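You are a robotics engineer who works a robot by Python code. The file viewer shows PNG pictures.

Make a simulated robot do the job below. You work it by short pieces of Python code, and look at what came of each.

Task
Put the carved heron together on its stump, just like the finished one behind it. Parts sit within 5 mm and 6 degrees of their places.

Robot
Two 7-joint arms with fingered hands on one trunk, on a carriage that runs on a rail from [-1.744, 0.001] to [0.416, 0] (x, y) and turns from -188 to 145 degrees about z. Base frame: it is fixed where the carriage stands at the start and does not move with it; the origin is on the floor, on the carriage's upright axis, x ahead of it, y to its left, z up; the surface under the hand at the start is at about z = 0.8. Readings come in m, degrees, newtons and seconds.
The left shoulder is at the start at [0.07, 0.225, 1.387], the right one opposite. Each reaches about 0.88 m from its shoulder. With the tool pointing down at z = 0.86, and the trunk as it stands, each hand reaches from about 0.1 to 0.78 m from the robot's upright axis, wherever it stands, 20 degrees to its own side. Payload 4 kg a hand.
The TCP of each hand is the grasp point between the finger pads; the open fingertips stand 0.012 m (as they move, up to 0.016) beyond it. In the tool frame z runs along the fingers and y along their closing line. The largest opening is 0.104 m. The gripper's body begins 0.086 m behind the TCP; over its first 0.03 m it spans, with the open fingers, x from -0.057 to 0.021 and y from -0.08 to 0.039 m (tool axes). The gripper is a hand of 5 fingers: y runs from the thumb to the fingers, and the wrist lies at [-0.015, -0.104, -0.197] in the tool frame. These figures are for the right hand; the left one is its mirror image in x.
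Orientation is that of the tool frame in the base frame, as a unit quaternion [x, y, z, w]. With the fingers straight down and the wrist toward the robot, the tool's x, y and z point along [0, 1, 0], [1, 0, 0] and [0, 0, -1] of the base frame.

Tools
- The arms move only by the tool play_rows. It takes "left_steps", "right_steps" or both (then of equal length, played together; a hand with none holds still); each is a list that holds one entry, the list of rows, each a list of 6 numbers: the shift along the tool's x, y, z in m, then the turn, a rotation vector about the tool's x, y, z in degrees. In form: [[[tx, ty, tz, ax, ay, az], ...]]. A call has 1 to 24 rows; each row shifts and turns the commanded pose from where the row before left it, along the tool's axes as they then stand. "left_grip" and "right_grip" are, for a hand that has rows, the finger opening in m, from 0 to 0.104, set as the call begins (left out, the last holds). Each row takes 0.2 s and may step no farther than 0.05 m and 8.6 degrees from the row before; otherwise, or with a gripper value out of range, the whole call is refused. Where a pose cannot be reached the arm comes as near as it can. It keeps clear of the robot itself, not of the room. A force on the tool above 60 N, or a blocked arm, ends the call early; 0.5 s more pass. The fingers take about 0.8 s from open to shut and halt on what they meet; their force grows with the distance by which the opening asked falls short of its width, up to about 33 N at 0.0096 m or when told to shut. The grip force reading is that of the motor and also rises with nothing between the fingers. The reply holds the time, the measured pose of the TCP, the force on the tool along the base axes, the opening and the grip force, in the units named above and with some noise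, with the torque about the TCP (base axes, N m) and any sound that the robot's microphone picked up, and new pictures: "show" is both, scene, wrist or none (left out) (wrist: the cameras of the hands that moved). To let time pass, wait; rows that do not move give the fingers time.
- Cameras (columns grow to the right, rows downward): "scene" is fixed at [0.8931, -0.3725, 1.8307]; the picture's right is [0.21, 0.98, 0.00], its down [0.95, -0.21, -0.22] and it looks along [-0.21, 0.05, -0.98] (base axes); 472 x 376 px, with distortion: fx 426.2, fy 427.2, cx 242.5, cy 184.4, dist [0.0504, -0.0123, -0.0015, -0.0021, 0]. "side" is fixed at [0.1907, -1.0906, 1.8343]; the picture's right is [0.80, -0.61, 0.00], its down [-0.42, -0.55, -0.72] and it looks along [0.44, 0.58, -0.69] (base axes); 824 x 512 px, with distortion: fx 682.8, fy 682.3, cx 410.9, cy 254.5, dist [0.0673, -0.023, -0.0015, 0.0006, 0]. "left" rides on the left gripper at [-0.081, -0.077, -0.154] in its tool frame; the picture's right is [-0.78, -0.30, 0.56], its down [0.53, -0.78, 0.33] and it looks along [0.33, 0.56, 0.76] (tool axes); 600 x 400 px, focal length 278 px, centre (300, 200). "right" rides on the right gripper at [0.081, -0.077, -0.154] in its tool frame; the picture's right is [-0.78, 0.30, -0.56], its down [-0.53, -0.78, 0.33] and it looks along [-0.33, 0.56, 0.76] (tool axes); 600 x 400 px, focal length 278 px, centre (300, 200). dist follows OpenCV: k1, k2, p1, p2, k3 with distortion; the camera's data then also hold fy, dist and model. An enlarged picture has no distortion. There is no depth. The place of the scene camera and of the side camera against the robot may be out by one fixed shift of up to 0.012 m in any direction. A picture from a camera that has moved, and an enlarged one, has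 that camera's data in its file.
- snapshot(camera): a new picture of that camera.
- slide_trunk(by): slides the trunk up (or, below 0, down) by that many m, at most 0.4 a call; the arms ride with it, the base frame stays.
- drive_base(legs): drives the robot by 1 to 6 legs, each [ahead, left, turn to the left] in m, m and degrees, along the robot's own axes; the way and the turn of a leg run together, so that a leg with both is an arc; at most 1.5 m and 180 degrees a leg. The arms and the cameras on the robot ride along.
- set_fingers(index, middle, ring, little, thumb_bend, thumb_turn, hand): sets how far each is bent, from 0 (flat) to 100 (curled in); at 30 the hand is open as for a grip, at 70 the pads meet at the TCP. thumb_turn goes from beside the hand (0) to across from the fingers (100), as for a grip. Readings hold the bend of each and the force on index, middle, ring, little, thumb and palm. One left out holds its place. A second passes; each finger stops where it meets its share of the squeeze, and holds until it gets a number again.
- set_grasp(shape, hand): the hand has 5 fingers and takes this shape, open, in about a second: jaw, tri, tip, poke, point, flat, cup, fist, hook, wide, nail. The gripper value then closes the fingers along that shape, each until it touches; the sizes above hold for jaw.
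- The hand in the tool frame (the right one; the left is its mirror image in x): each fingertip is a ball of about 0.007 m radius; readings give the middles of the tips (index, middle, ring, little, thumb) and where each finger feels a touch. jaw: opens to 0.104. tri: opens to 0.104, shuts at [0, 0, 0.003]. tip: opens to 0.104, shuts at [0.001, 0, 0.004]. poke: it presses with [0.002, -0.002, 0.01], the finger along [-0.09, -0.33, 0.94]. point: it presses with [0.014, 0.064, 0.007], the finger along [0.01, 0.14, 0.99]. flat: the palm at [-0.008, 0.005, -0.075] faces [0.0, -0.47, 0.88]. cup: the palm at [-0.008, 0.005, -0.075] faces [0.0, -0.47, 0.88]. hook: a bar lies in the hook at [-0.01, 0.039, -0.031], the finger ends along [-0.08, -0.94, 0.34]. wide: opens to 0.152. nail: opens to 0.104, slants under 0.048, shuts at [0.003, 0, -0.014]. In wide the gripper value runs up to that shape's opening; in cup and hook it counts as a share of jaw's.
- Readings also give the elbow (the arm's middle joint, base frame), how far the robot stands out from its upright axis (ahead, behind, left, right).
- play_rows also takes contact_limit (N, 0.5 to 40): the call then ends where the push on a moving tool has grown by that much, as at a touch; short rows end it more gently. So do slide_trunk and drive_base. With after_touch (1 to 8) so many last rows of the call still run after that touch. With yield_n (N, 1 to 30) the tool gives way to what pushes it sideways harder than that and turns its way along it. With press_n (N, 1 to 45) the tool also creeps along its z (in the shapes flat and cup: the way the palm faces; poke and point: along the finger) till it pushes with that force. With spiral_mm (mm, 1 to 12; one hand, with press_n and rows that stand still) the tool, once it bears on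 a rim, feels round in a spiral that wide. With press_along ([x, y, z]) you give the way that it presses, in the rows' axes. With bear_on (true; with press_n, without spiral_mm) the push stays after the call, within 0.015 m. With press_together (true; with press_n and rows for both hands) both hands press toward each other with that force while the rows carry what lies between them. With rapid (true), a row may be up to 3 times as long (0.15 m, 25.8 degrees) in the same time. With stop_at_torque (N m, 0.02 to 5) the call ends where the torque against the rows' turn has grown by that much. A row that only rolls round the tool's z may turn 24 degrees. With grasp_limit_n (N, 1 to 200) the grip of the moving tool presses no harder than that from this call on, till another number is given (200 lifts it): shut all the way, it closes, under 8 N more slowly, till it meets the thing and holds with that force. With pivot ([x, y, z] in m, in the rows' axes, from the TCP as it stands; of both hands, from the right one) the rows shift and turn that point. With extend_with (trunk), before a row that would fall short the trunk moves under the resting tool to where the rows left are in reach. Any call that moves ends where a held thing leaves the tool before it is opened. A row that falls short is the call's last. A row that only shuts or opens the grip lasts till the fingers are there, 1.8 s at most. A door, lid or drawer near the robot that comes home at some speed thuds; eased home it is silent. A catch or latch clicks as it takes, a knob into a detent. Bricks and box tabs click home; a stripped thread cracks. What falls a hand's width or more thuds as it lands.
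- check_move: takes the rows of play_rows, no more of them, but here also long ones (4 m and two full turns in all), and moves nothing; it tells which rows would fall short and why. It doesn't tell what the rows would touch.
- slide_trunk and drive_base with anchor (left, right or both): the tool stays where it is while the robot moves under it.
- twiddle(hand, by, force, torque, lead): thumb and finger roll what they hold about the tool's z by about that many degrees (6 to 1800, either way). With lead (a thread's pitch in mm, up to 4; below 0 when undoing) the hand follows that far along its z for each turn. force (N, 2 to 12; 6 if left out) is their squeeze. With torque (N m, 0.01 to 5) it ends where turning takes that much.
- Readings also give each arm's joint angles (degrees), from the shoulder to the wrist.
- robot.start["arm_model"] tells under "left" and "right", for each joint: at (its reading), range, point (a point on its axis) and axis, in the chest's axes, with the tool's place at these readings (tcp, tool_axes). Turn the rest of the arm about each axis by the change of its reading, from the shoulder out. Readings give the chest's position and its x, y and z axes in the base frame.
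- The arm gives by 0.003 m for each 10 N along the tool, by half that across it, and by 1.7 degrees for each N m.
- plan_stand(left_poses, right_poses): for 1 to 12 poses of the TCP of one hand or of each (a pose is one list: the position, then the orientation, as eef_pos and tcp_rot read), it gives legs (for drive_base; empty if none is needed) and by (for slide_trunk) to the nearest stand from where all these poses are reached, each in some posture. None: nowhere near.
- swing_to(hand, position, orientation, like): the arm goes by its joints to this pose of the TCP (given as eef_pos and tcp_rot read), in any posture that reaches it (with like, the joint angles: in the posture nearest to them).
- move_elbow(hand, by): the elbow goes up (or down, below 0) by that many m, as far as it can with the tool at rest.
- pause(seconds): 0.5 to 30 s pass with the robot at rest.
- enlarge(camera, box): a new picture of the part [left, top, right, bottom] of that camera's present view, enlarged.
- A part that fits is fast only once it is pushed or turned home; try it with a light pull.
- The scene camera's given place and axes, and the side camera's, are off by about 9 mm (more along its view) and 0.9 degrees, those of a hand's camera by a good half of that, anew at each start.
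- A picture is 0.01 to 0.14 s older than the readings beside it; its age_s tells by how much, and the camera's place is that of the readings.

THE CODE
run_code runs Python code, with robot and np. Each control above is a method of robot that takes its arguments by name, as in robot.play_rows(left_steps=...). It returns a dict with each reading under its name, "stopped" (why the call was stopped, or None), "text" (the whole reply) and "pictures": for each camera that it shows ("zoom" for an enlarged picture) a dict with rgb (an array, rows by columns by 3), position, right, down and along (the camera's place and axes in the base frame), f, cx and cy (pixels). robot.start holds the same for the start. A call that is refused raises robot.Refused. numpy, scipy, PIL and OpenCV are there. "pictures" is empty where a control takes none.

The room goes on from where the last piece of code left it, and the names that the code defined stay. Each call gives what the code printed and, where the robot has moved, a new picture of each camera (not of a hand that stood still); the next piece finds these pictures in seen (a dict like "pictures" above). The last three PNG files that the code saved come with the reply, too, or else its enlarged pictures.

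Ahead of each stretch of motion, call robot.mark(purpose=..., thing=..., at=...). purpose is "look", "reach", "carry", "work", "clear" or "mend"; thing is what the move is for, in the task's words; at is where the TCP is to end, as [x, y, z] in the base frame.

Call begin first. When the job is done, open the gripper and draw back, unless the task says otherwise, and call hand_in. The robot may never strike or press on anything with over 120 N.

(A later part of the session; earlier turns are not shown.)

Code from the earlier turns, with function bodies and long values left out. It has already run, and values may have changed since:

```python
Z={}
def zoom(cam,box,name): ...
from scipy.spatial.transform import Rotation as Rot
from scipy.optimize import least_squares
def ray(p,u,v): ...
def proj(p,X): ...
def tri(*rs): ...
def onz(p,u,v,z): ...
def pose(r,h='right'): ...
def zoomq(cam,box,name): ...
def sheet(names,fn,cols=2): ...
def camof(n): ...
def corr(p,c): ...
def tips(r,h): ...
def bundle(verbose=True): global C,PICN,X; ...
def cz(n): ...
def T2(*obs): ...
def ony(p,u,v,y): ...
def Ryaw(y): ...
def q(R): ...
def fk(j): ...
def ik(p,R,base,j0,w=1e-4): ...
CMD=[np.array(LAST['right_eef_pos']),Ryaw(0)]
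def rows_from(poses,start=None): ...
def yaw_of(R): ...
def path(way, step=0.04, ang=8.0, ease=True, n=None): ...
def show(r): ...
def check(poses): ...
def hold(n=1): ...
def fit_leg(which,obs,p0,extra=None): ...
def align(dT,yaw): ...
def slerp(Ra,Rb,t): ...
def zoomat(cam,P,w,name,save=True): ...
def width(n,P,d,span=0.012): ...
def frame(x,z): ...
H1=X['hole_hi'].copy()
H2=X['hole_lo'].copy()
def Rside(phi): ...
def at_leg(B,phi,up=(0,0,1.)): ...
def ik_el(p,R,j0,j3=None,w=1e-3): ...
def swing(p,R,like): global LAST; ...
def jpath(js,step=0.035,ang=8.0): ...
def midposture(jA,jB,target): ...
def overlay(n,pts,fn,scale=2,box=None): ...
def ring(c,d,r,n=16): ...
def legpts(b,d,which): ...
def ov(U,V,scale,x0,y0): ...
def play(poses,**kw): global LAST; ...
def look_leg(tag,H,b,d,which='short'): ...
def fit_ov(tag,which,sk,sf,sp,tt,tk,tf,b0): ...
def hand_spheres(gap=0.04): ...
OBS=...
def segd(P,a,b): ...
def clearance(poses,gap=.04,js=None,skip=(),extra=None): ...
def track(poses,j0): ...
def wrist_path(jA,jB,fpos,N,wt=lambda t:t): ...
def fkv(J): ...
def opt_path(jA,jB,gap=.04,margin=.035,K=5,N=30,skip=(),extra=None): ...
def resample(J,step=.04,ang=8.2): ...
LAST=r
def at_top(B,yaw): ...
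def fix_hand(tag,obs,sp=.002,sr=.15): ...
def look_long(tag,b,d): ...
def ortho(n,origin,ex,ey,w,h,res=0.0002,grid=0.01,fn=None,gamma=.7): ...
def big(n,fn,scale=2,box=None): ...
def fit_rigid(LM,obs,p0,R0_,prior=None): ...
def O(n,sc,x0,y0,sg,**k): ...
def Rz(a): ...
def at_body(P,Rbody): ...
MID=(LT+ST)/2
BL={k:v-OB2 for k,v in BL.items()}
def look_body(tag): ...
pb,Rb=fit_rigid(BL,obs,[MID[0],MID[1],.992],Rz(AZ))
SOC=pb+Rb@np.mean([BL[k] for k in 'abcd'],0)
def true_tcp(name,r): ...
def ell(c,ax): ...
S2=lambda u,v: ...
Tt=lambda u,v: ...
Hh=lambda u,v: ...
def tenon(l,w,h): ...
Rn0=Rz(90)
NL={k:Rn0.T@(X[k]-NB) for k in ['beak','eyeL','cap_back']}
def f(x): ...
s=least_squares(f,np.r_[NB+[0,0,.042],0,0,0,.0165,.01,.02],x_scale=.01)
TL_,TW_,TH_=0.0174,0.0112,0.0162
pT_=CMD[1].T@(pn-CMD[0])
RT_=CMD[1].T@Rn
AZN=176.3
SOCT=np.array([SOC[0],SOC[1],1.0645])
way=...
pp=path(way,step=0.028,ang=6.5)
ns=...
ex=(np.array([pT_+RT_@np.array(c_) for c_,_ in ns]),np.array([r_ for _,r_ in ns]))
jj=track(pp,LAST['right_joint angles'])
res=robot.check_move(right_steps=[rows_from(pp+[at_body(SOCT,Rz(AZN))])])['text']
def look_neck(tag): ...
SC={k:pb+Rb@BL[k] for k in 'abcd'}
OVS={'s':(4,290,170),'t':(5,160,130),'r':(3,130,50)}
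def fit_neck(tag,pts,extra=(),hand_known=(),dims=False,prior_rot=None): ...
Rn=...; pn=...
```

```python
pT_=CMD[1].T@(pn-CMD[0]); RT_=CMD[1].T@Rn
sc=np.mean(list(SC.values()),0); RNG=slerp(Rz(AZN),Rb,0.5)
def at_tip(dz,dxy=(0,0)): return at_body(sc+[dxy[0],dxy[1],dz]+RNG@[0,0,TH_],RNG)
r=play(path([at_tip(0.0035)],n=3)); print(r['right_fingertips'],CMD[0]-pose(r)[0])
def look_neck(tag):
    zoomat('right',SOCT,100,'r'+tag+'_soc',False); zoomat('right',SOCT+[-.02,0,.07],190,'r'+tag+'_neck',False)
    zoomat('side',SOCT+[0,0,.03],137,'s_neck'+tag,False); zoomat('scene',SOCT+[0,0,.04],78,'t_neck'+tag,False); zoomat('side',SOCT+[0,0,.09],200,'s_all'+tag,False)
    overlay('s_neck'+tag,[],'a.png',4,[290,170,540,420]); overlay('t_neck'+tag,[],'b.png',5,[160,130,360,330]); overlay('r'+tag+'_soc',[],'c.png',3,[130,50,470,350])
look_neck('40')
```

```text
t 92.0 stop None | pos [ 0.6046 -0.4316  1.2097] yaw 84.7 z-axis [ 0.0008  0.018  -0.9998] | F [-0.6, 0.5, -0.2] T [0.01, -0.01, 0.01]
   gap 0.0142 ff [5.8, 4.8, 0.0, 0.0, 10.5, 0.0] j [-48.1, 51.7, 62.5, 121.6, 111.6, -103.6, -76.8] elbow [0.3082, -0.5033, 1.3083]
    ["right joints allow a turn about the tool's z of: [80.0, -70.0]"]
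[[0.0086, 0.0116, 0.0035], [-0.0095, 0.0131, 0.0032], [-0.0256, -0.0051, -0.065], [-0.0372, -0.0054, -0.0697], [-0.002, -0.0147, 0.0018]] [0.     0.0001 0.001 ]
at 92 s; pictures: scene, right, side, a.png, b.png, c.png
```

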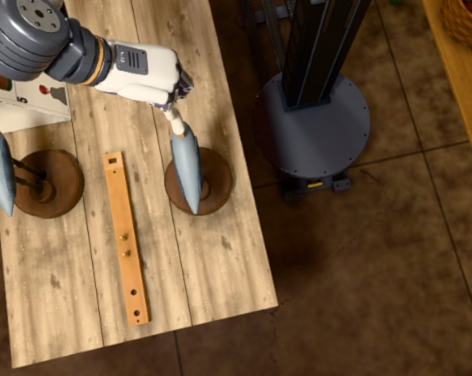

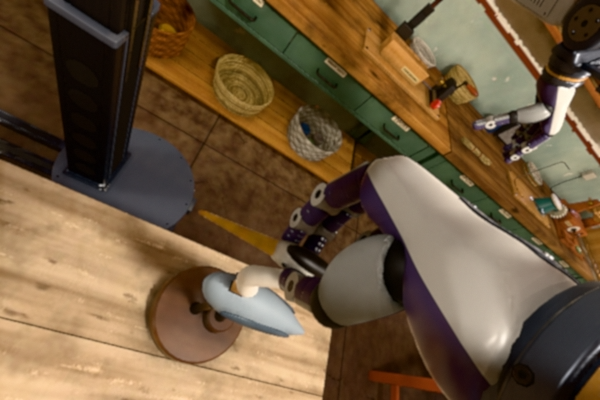

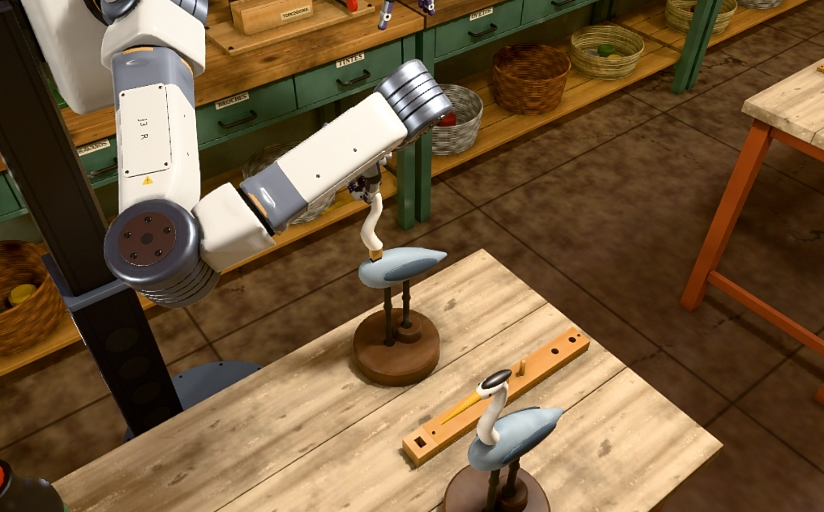

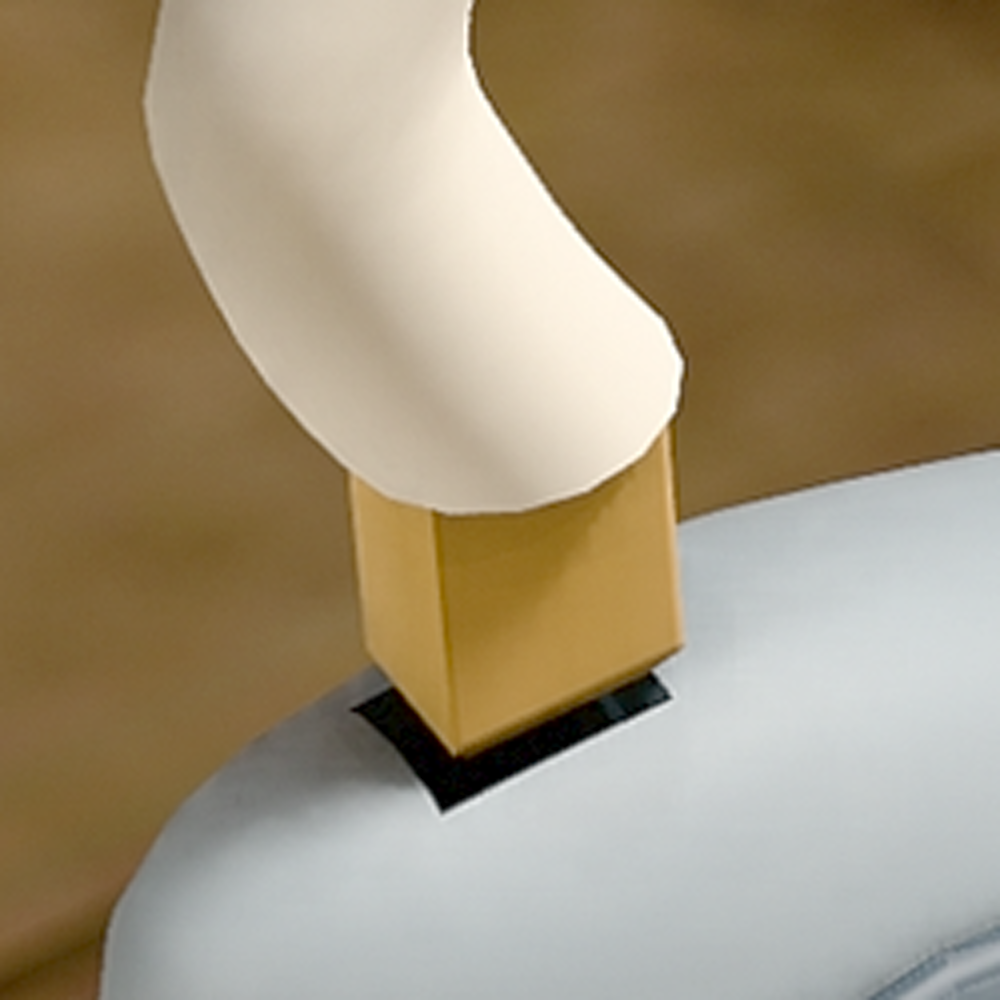

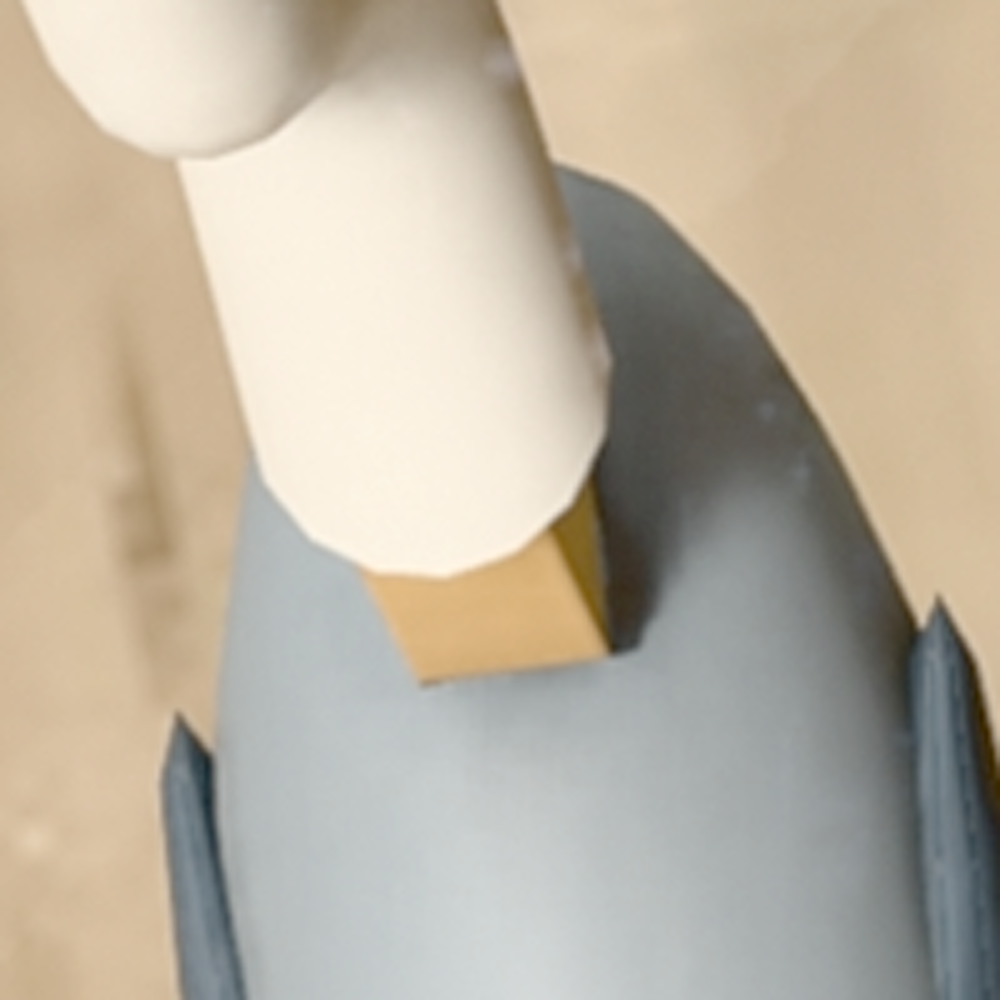

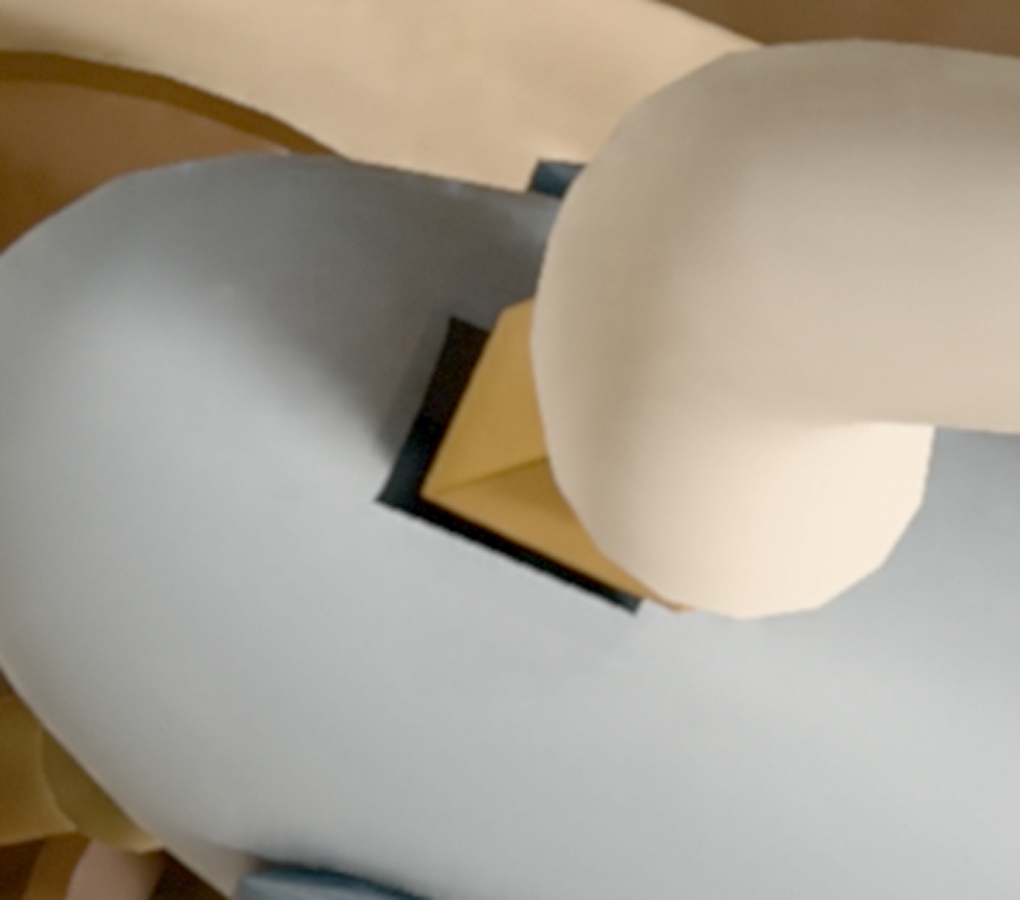

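```python
TL_,TW_=0.0177,0.0114; NL.update(tenon(TL_,TW_,TH_))
SREF=dict(b=(351,710),a=(443,815),d=(673,698)); TREF=dict(d=(422,686),c=(619,655))
print([ (Z['s_neck'+t]['cx'],Z['s_neck'+t]['cy'],Z['t_neck'+t]['cx'],Z['t_neck'+t]['cy']) for t in ['39','40']])
pn,Rn=fit_neck('40',{'s':dict(D=(366,652),A=(457,757),B=(684,648),**SREF),'t':dict(B=(420,682),C=(612,653),**TREF),
 'r':dict(A=(420,496),D=(501,310),B=(682,611),a=(374,501),b=(452,316),d=(636,614))},prior_rot=0.6)
```

```text
[(630.5, 321.4, 632.3, 547.0), (630.5, 321.4, 632.3, 547.0)]
hand fix [-1.1259 -0.0431 -0.5179] [-0.0204 -0.0535  0.052 ] [-0.4 -0.5  0.4 -0.1 -0.1  0.6]
s socket offsets px [[0.4, 1.3], [1.5, 0.8], [0.8, 0.3]]
t socket offsets px [[0.3, 0.2], [1.4, -0.9]]
r socket offsets px [[0.7, 0.9], [-0.7, 0.2], [0.2, -1.0]]
res [-0.5 -0.1 -0.8 -1.   0.3  0.4  0.8 -0.   0.3 -0.1  0.8  0.4 -0.5  0.7 -0.5  0.8  0.   0.4  0.1 -0.7 -0.1]
dims [17.7077 11.5204] | tip - socket (body axes, mm) [-1.1847 -0.2168  4.1686] | turn vs body (deg) [ 0.3359  0.3144 -0.0206] | vs vertical [-0.5008  0.5344 -0.0378]
at 92 s; pictures: none, as the robot has not moved
```

```python
pT_=CMD[1].T@(pn-CMD[0]); RT_=CMD[1].T@Rn
dv=Rb@np.array([0.0011,0.0002,-0.002])
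r=play([(CMD[0]+dv,CMD[1])]); print(r['right_fingertips'],CMD[0]-pose(r)[0])
look_neck('41')
```

```text
t 92.6 stop None | pos [ 0.6031 -0.431   1.2064] yaw 84.7 z-axis [ 0.0008  0.018  -0.9998] | F [-0.4, 0.3, -0.9] T [-0.01, -0.02, -0.02]
   gap 0.0142 ff [5.8, 4.8, 0.0, 0.1, 10.6, 0.0] j [-48.2, 51.4, 62.4, 121.7, 111.4, -103.6, -77.0] elbow [0.3037, -0.5021, 1.3031]
    ["right joints allow a turn about the tool's z of: [80.0, -70.0]"]
[[0.0086, 0.0116, 0.0035], [-0.0095, 0.0131, 0.0032], [-0.0256, -0.0051, -0.065], [-0.0372, -0.0054, -0.0697], [-0.002, -0.0147, 0.0018]] [ 0.0004 -0.0006  0.0023]
at 93 s; pictures: scene, side, a.png, b.png, c.png
```

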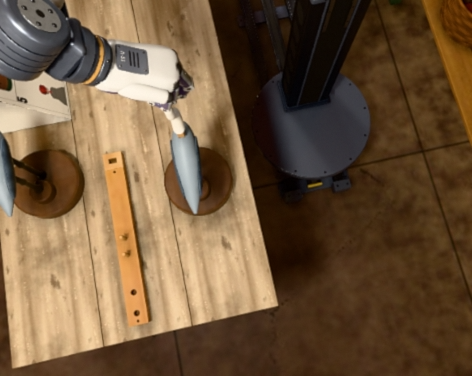

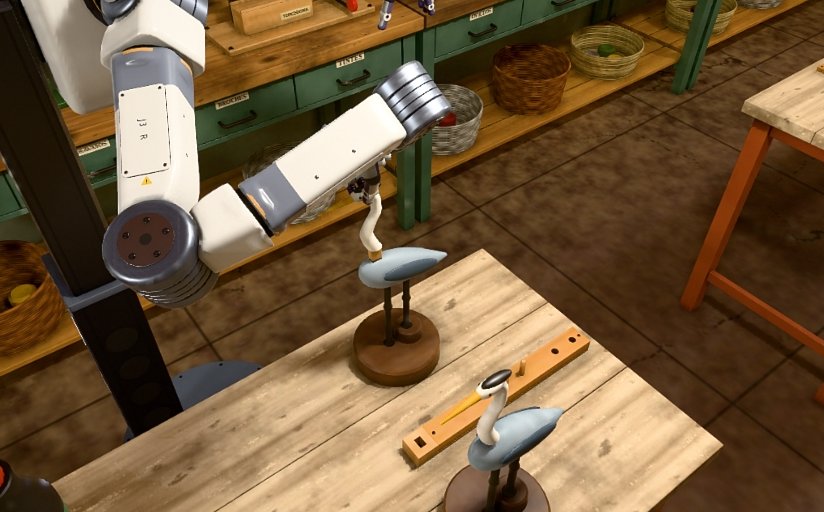

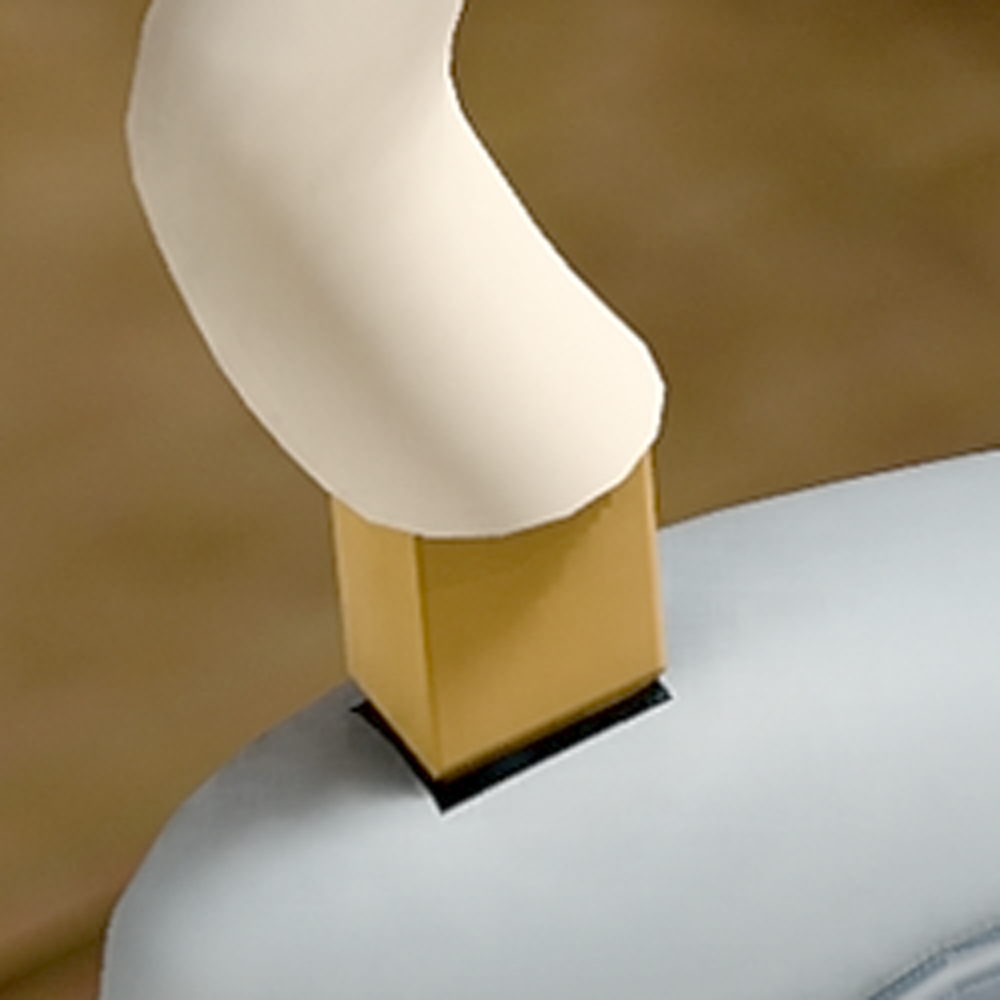

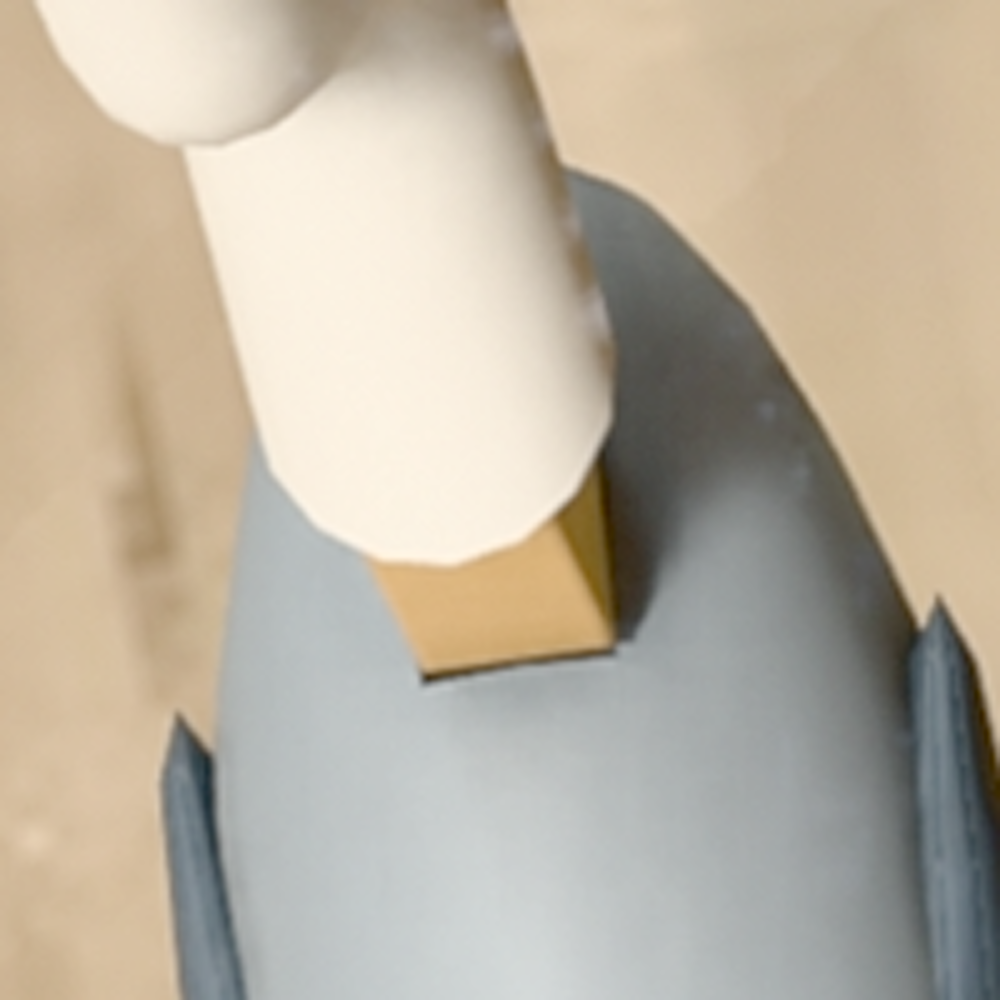

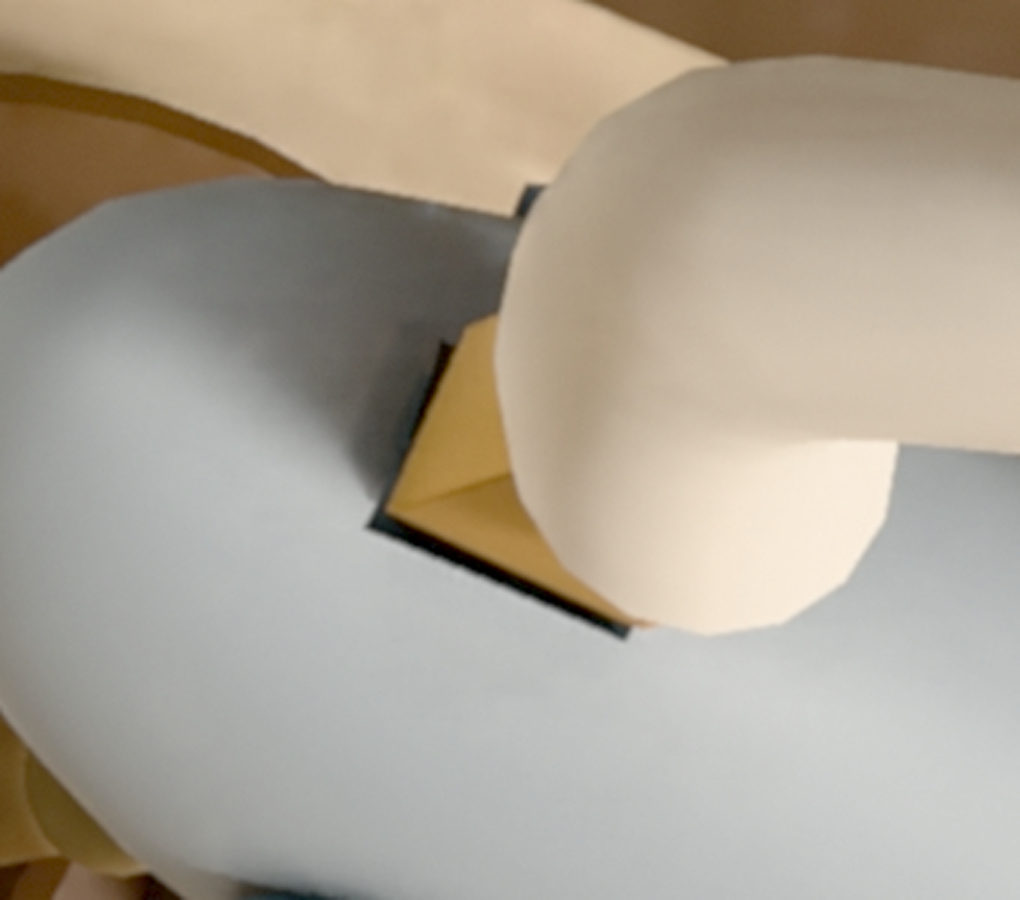

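```python
pn,Rn=fit_neck('41',{'s':dict(D=(348,673),A=(440,780),B=(666,670),**SREF),'t':dict(B=(423,674),C=(615,645),**TREF),
 'r':dict(A=(384,513),D=(466,327),B=(647,628),a=(365,528),b=(443,341),d=(627,640))},prior_rot=0.6)
e=Rb.T@(pn+Rn@[0,0,-TH_]-sc)
if abs(e[0])<0.0006 and abs(e[1])<0.0006:
    p0=CMD[0].copy(); Rs=CMD[1]; cxy=-Rb@np.array([e[0],e[1],0])
    robot.mark(purpose='work',thing='neck into the socket of the body',at=(p0+cxy-[0,0,.018]).tolist())
    r=play([(p0+cxy-[0,0,z],Rs) for z in [0.001,0.0025,0.004,0.006,0.009,0.012,0.015,0.0175,0.020,0.0225]],contact_limit=3.5)
    print(p0-pose(r)[0],r['right_fingertips'],r.get('right_touch'))
    look_neck('42')
```

```text
hand fix [-1.0052 -1.1982  0.0125] [ 0.0468 -0.04    0.0688] [-0.3 -0.8  0.5  0.  -0.2  0.6]
s socket offsets px [[0.4, 1.3], [1.5, 0.8], [0.8, 0.3]]
t socket offsets px [[0.3, 0.2], [1.4, -0.9]]
r socket offsets px [[0.5, 1.3], [-0.7, -0.1], [0.3, -1.1]]
res [-0.1  0.3 -0.9 -1.   1.1  0.4  1.3 -0.8  0.7 -0.6  0.9  0.3 -0.4  0.8 -0.5  1.3  0.4  0.4  0.2 -0.5 -0.4]
dims [17.816  11.5312] | tip - socket (body axes, mm) [ 0.0063 -0.4099  2.6125] | turn vs body (deg) [ 0.1906  0.6147 -0.2483] | vs vertical [-0.6465  0.8331 -0.2674]
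t 95.0 stop None | pos [ 0.605  -0.4309  1.1852] yaw 84.8 z-axis [ 0.0008  0.018  -0.9998] | F [-0.1, 0.1, -0.1] T [0.01, 0.02, 0.03]
   gap 0.0142 ff [6.2, 4.5, 0.1, 0.1, 10.8, 0.0] j [-49.2, 50.7, 59.3, 120.9, 109.0, -101.0, -79.9] elbow [0.2984, -0.4993, 1.306]
    ["right joints allow a turn about the tool's z of: [80.0, -100.0]"]
[-0.0015 -0.0007  0.0235] [[0.009, 0.0126, 0.004], [-0.0095, 0.0131, 0.0032], [-0.0256, -0.0051, -0.065], [-0.0372, -0.0054, -0.0697], [0.0004, -0.0136, 0.0016]] [[0.0081, 0.0073, 0.0041], [-0.0092, 0.0079, 0.0016], None, None, [-0.0002, -0.009, 0.0029]]
at 95 s; pictures: scene, right, side, a.png, b.png, c.png
```

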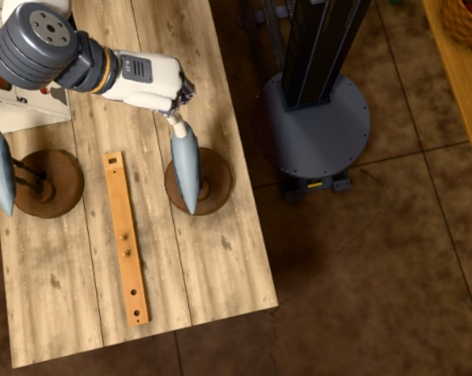

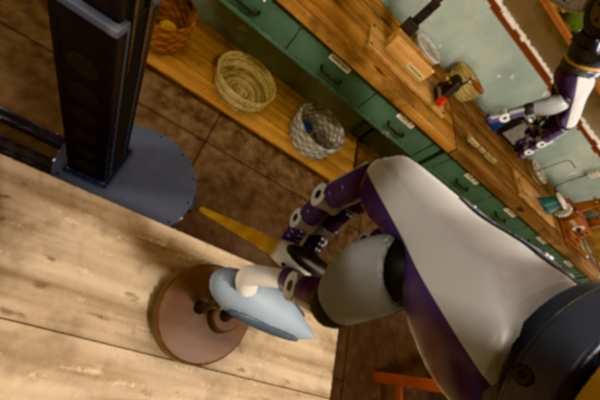

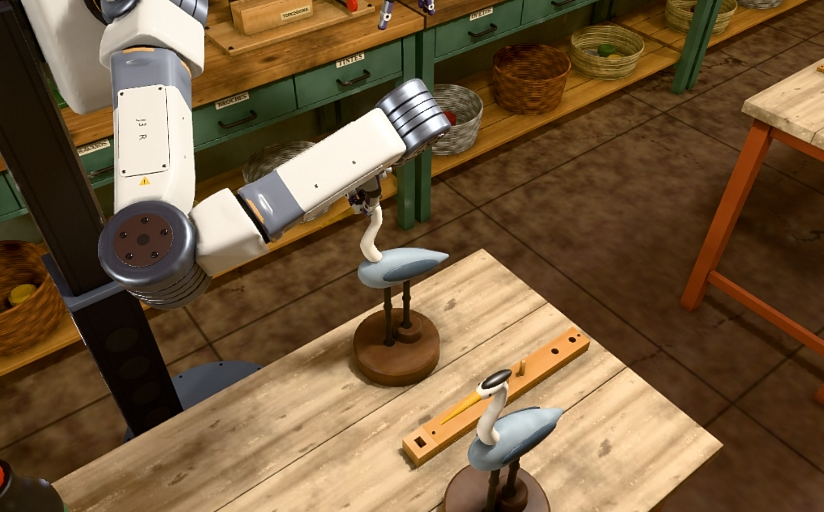

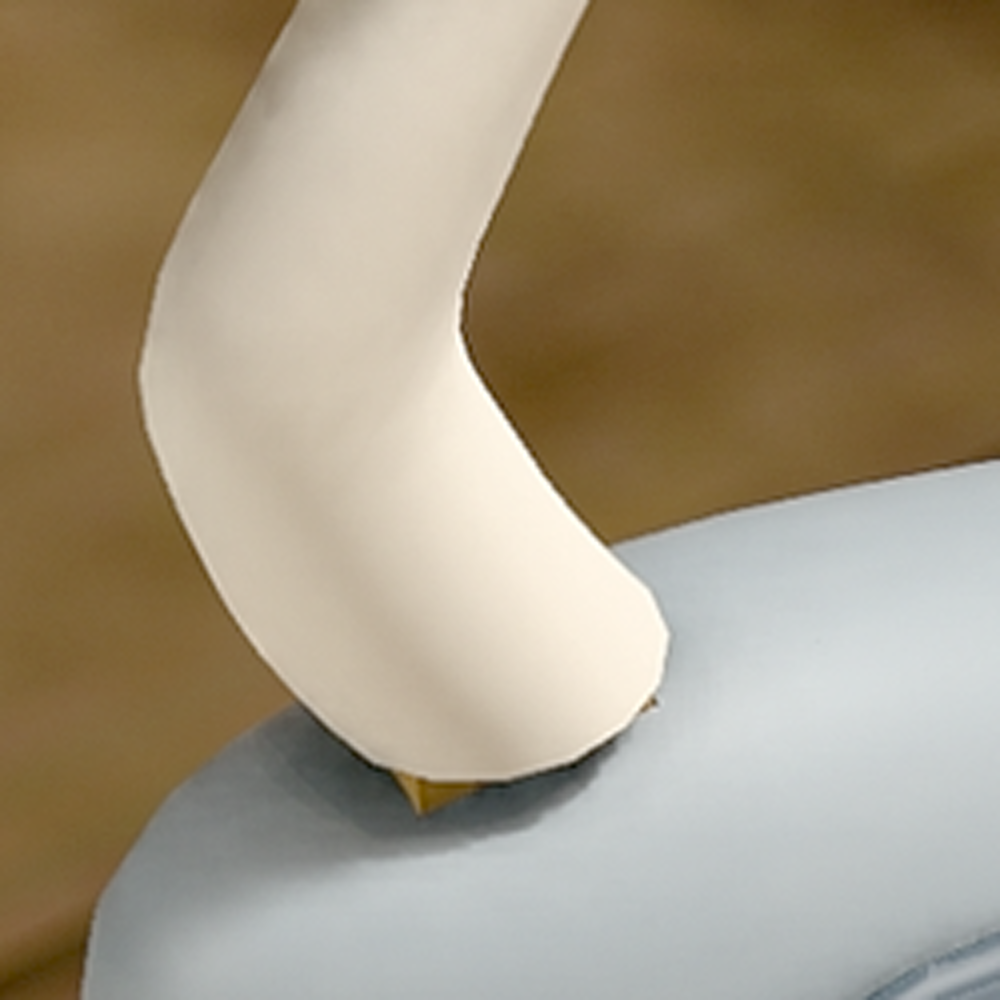

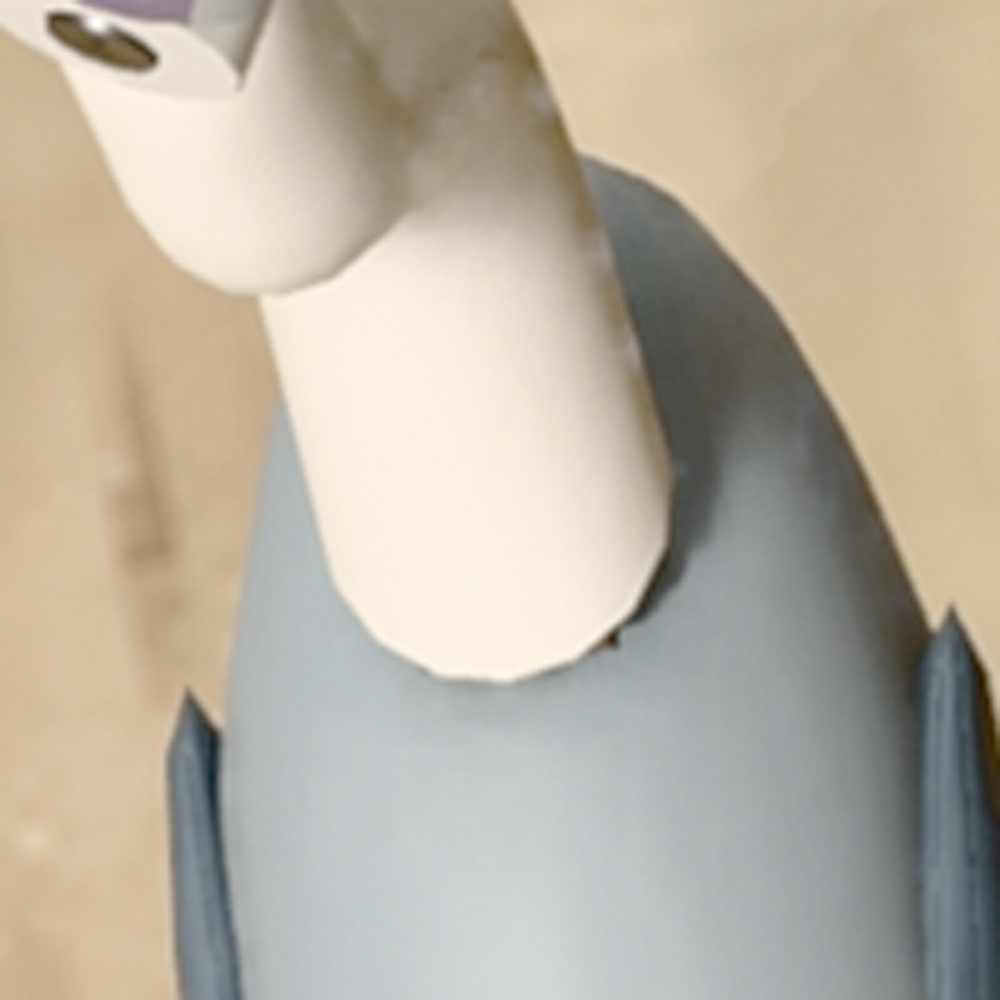

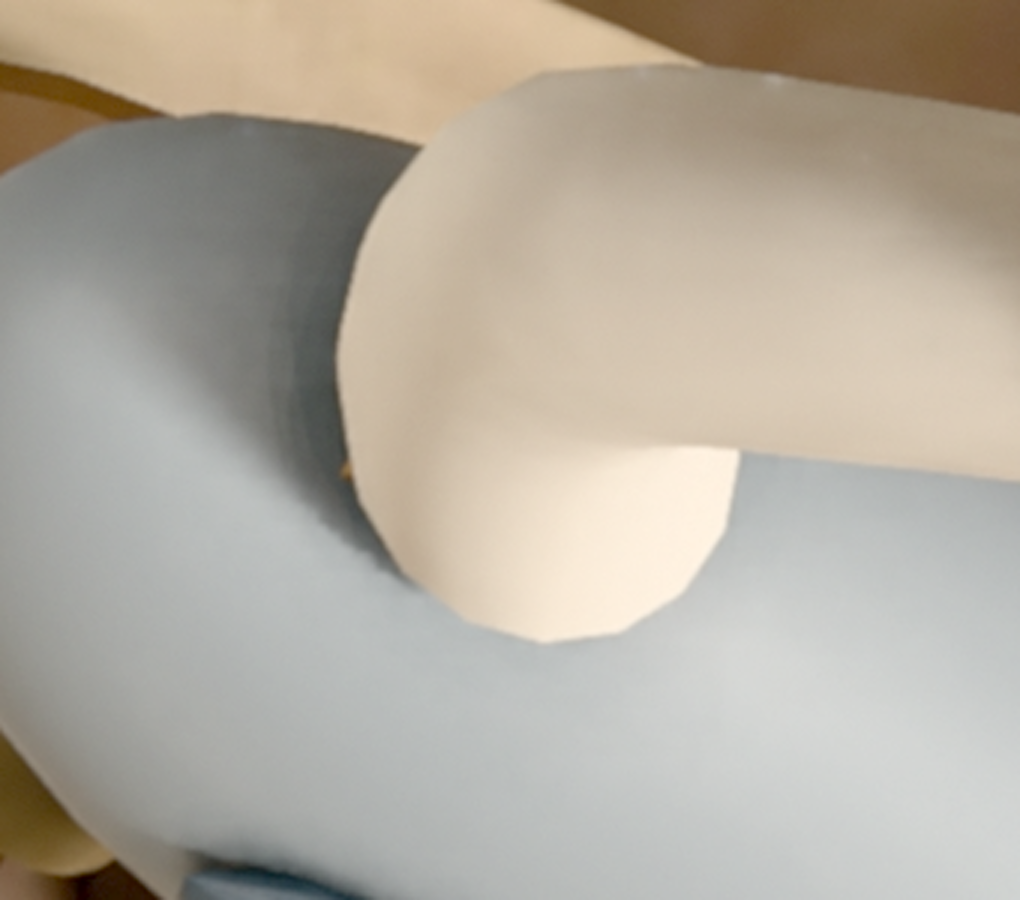

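```python
p0=CMD[0].copy(); Rs=CMD[1]
r=play([(p0-[0,0,z],Rs) for z in [0.0012,0.0024,0.0036,0.0048]],contact_limit=3)
print(p0-pose(r)[0],r['right_fingertips'],r.get('right_touch'))
def look_all(tag):
    zoomat('side',MID+[-0.01,0,.06],260,'s_fin'+tag,False); zoomat('scene',MID+[0.0,0,.06],170,'t_fin'+tag,False); zoomat('side',SOCT+[0,0,.03],137,'s_neck'+tag,False)
    big('s_fin'+tag,'a.png',2); big('t_fin'+tag,'b.png',3); overlay('s_neck'+tag,[],'c.png',4,[290,170,540,420])
look_all('43')
```

```text
t 96.5 stop stopped in row 4 (right hand): the force on the tool changed by as much as was asked; the commanded pose now lies on the row's line, as far along as the tool got | pos [ 0.6042 -0.4319  1.1831] yaw 84.8 z-axis [ 0.0008  0.018  -0.9998] | F [0.2, -0.1, 2.4] T [0.01, 0.0, 0.03]
   gap 0.0143 ff [6.3, 4.7, 0.0, 0.0, 11.1, 0.0] j [-49.1, 50.6, 58.9, 120.7, 108.7, -100.8, -80.2] elbow [0.2984, -0.4993, 1.306]
    ["right joints allow a turn about the tool's z of: [80.0, -100.0]", "stopped in row 4 (right hand): the force on the tool changed by as much as was asked; the commanded pose now lies on the row's line, as far along as the tool got"]
[-0.0007 -0.0001  0.0031] [[0.009, 0.0126, 0.004], [-0.0085, 0.0116, 0.0028], [-0.0256, -0.0051, -0.065], [-0.0372, -0.0054, -0.0697], [0.0005, -0.0146, 0.0031]] [[0.0077, 0.0075, 0.0025], [-0.0097, 0.0084, 0.0022], None, None, [0.0002, -0.0088, 0.003]]
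at 97 s; pictures: scene, side, a.png, b.png, c.png
```

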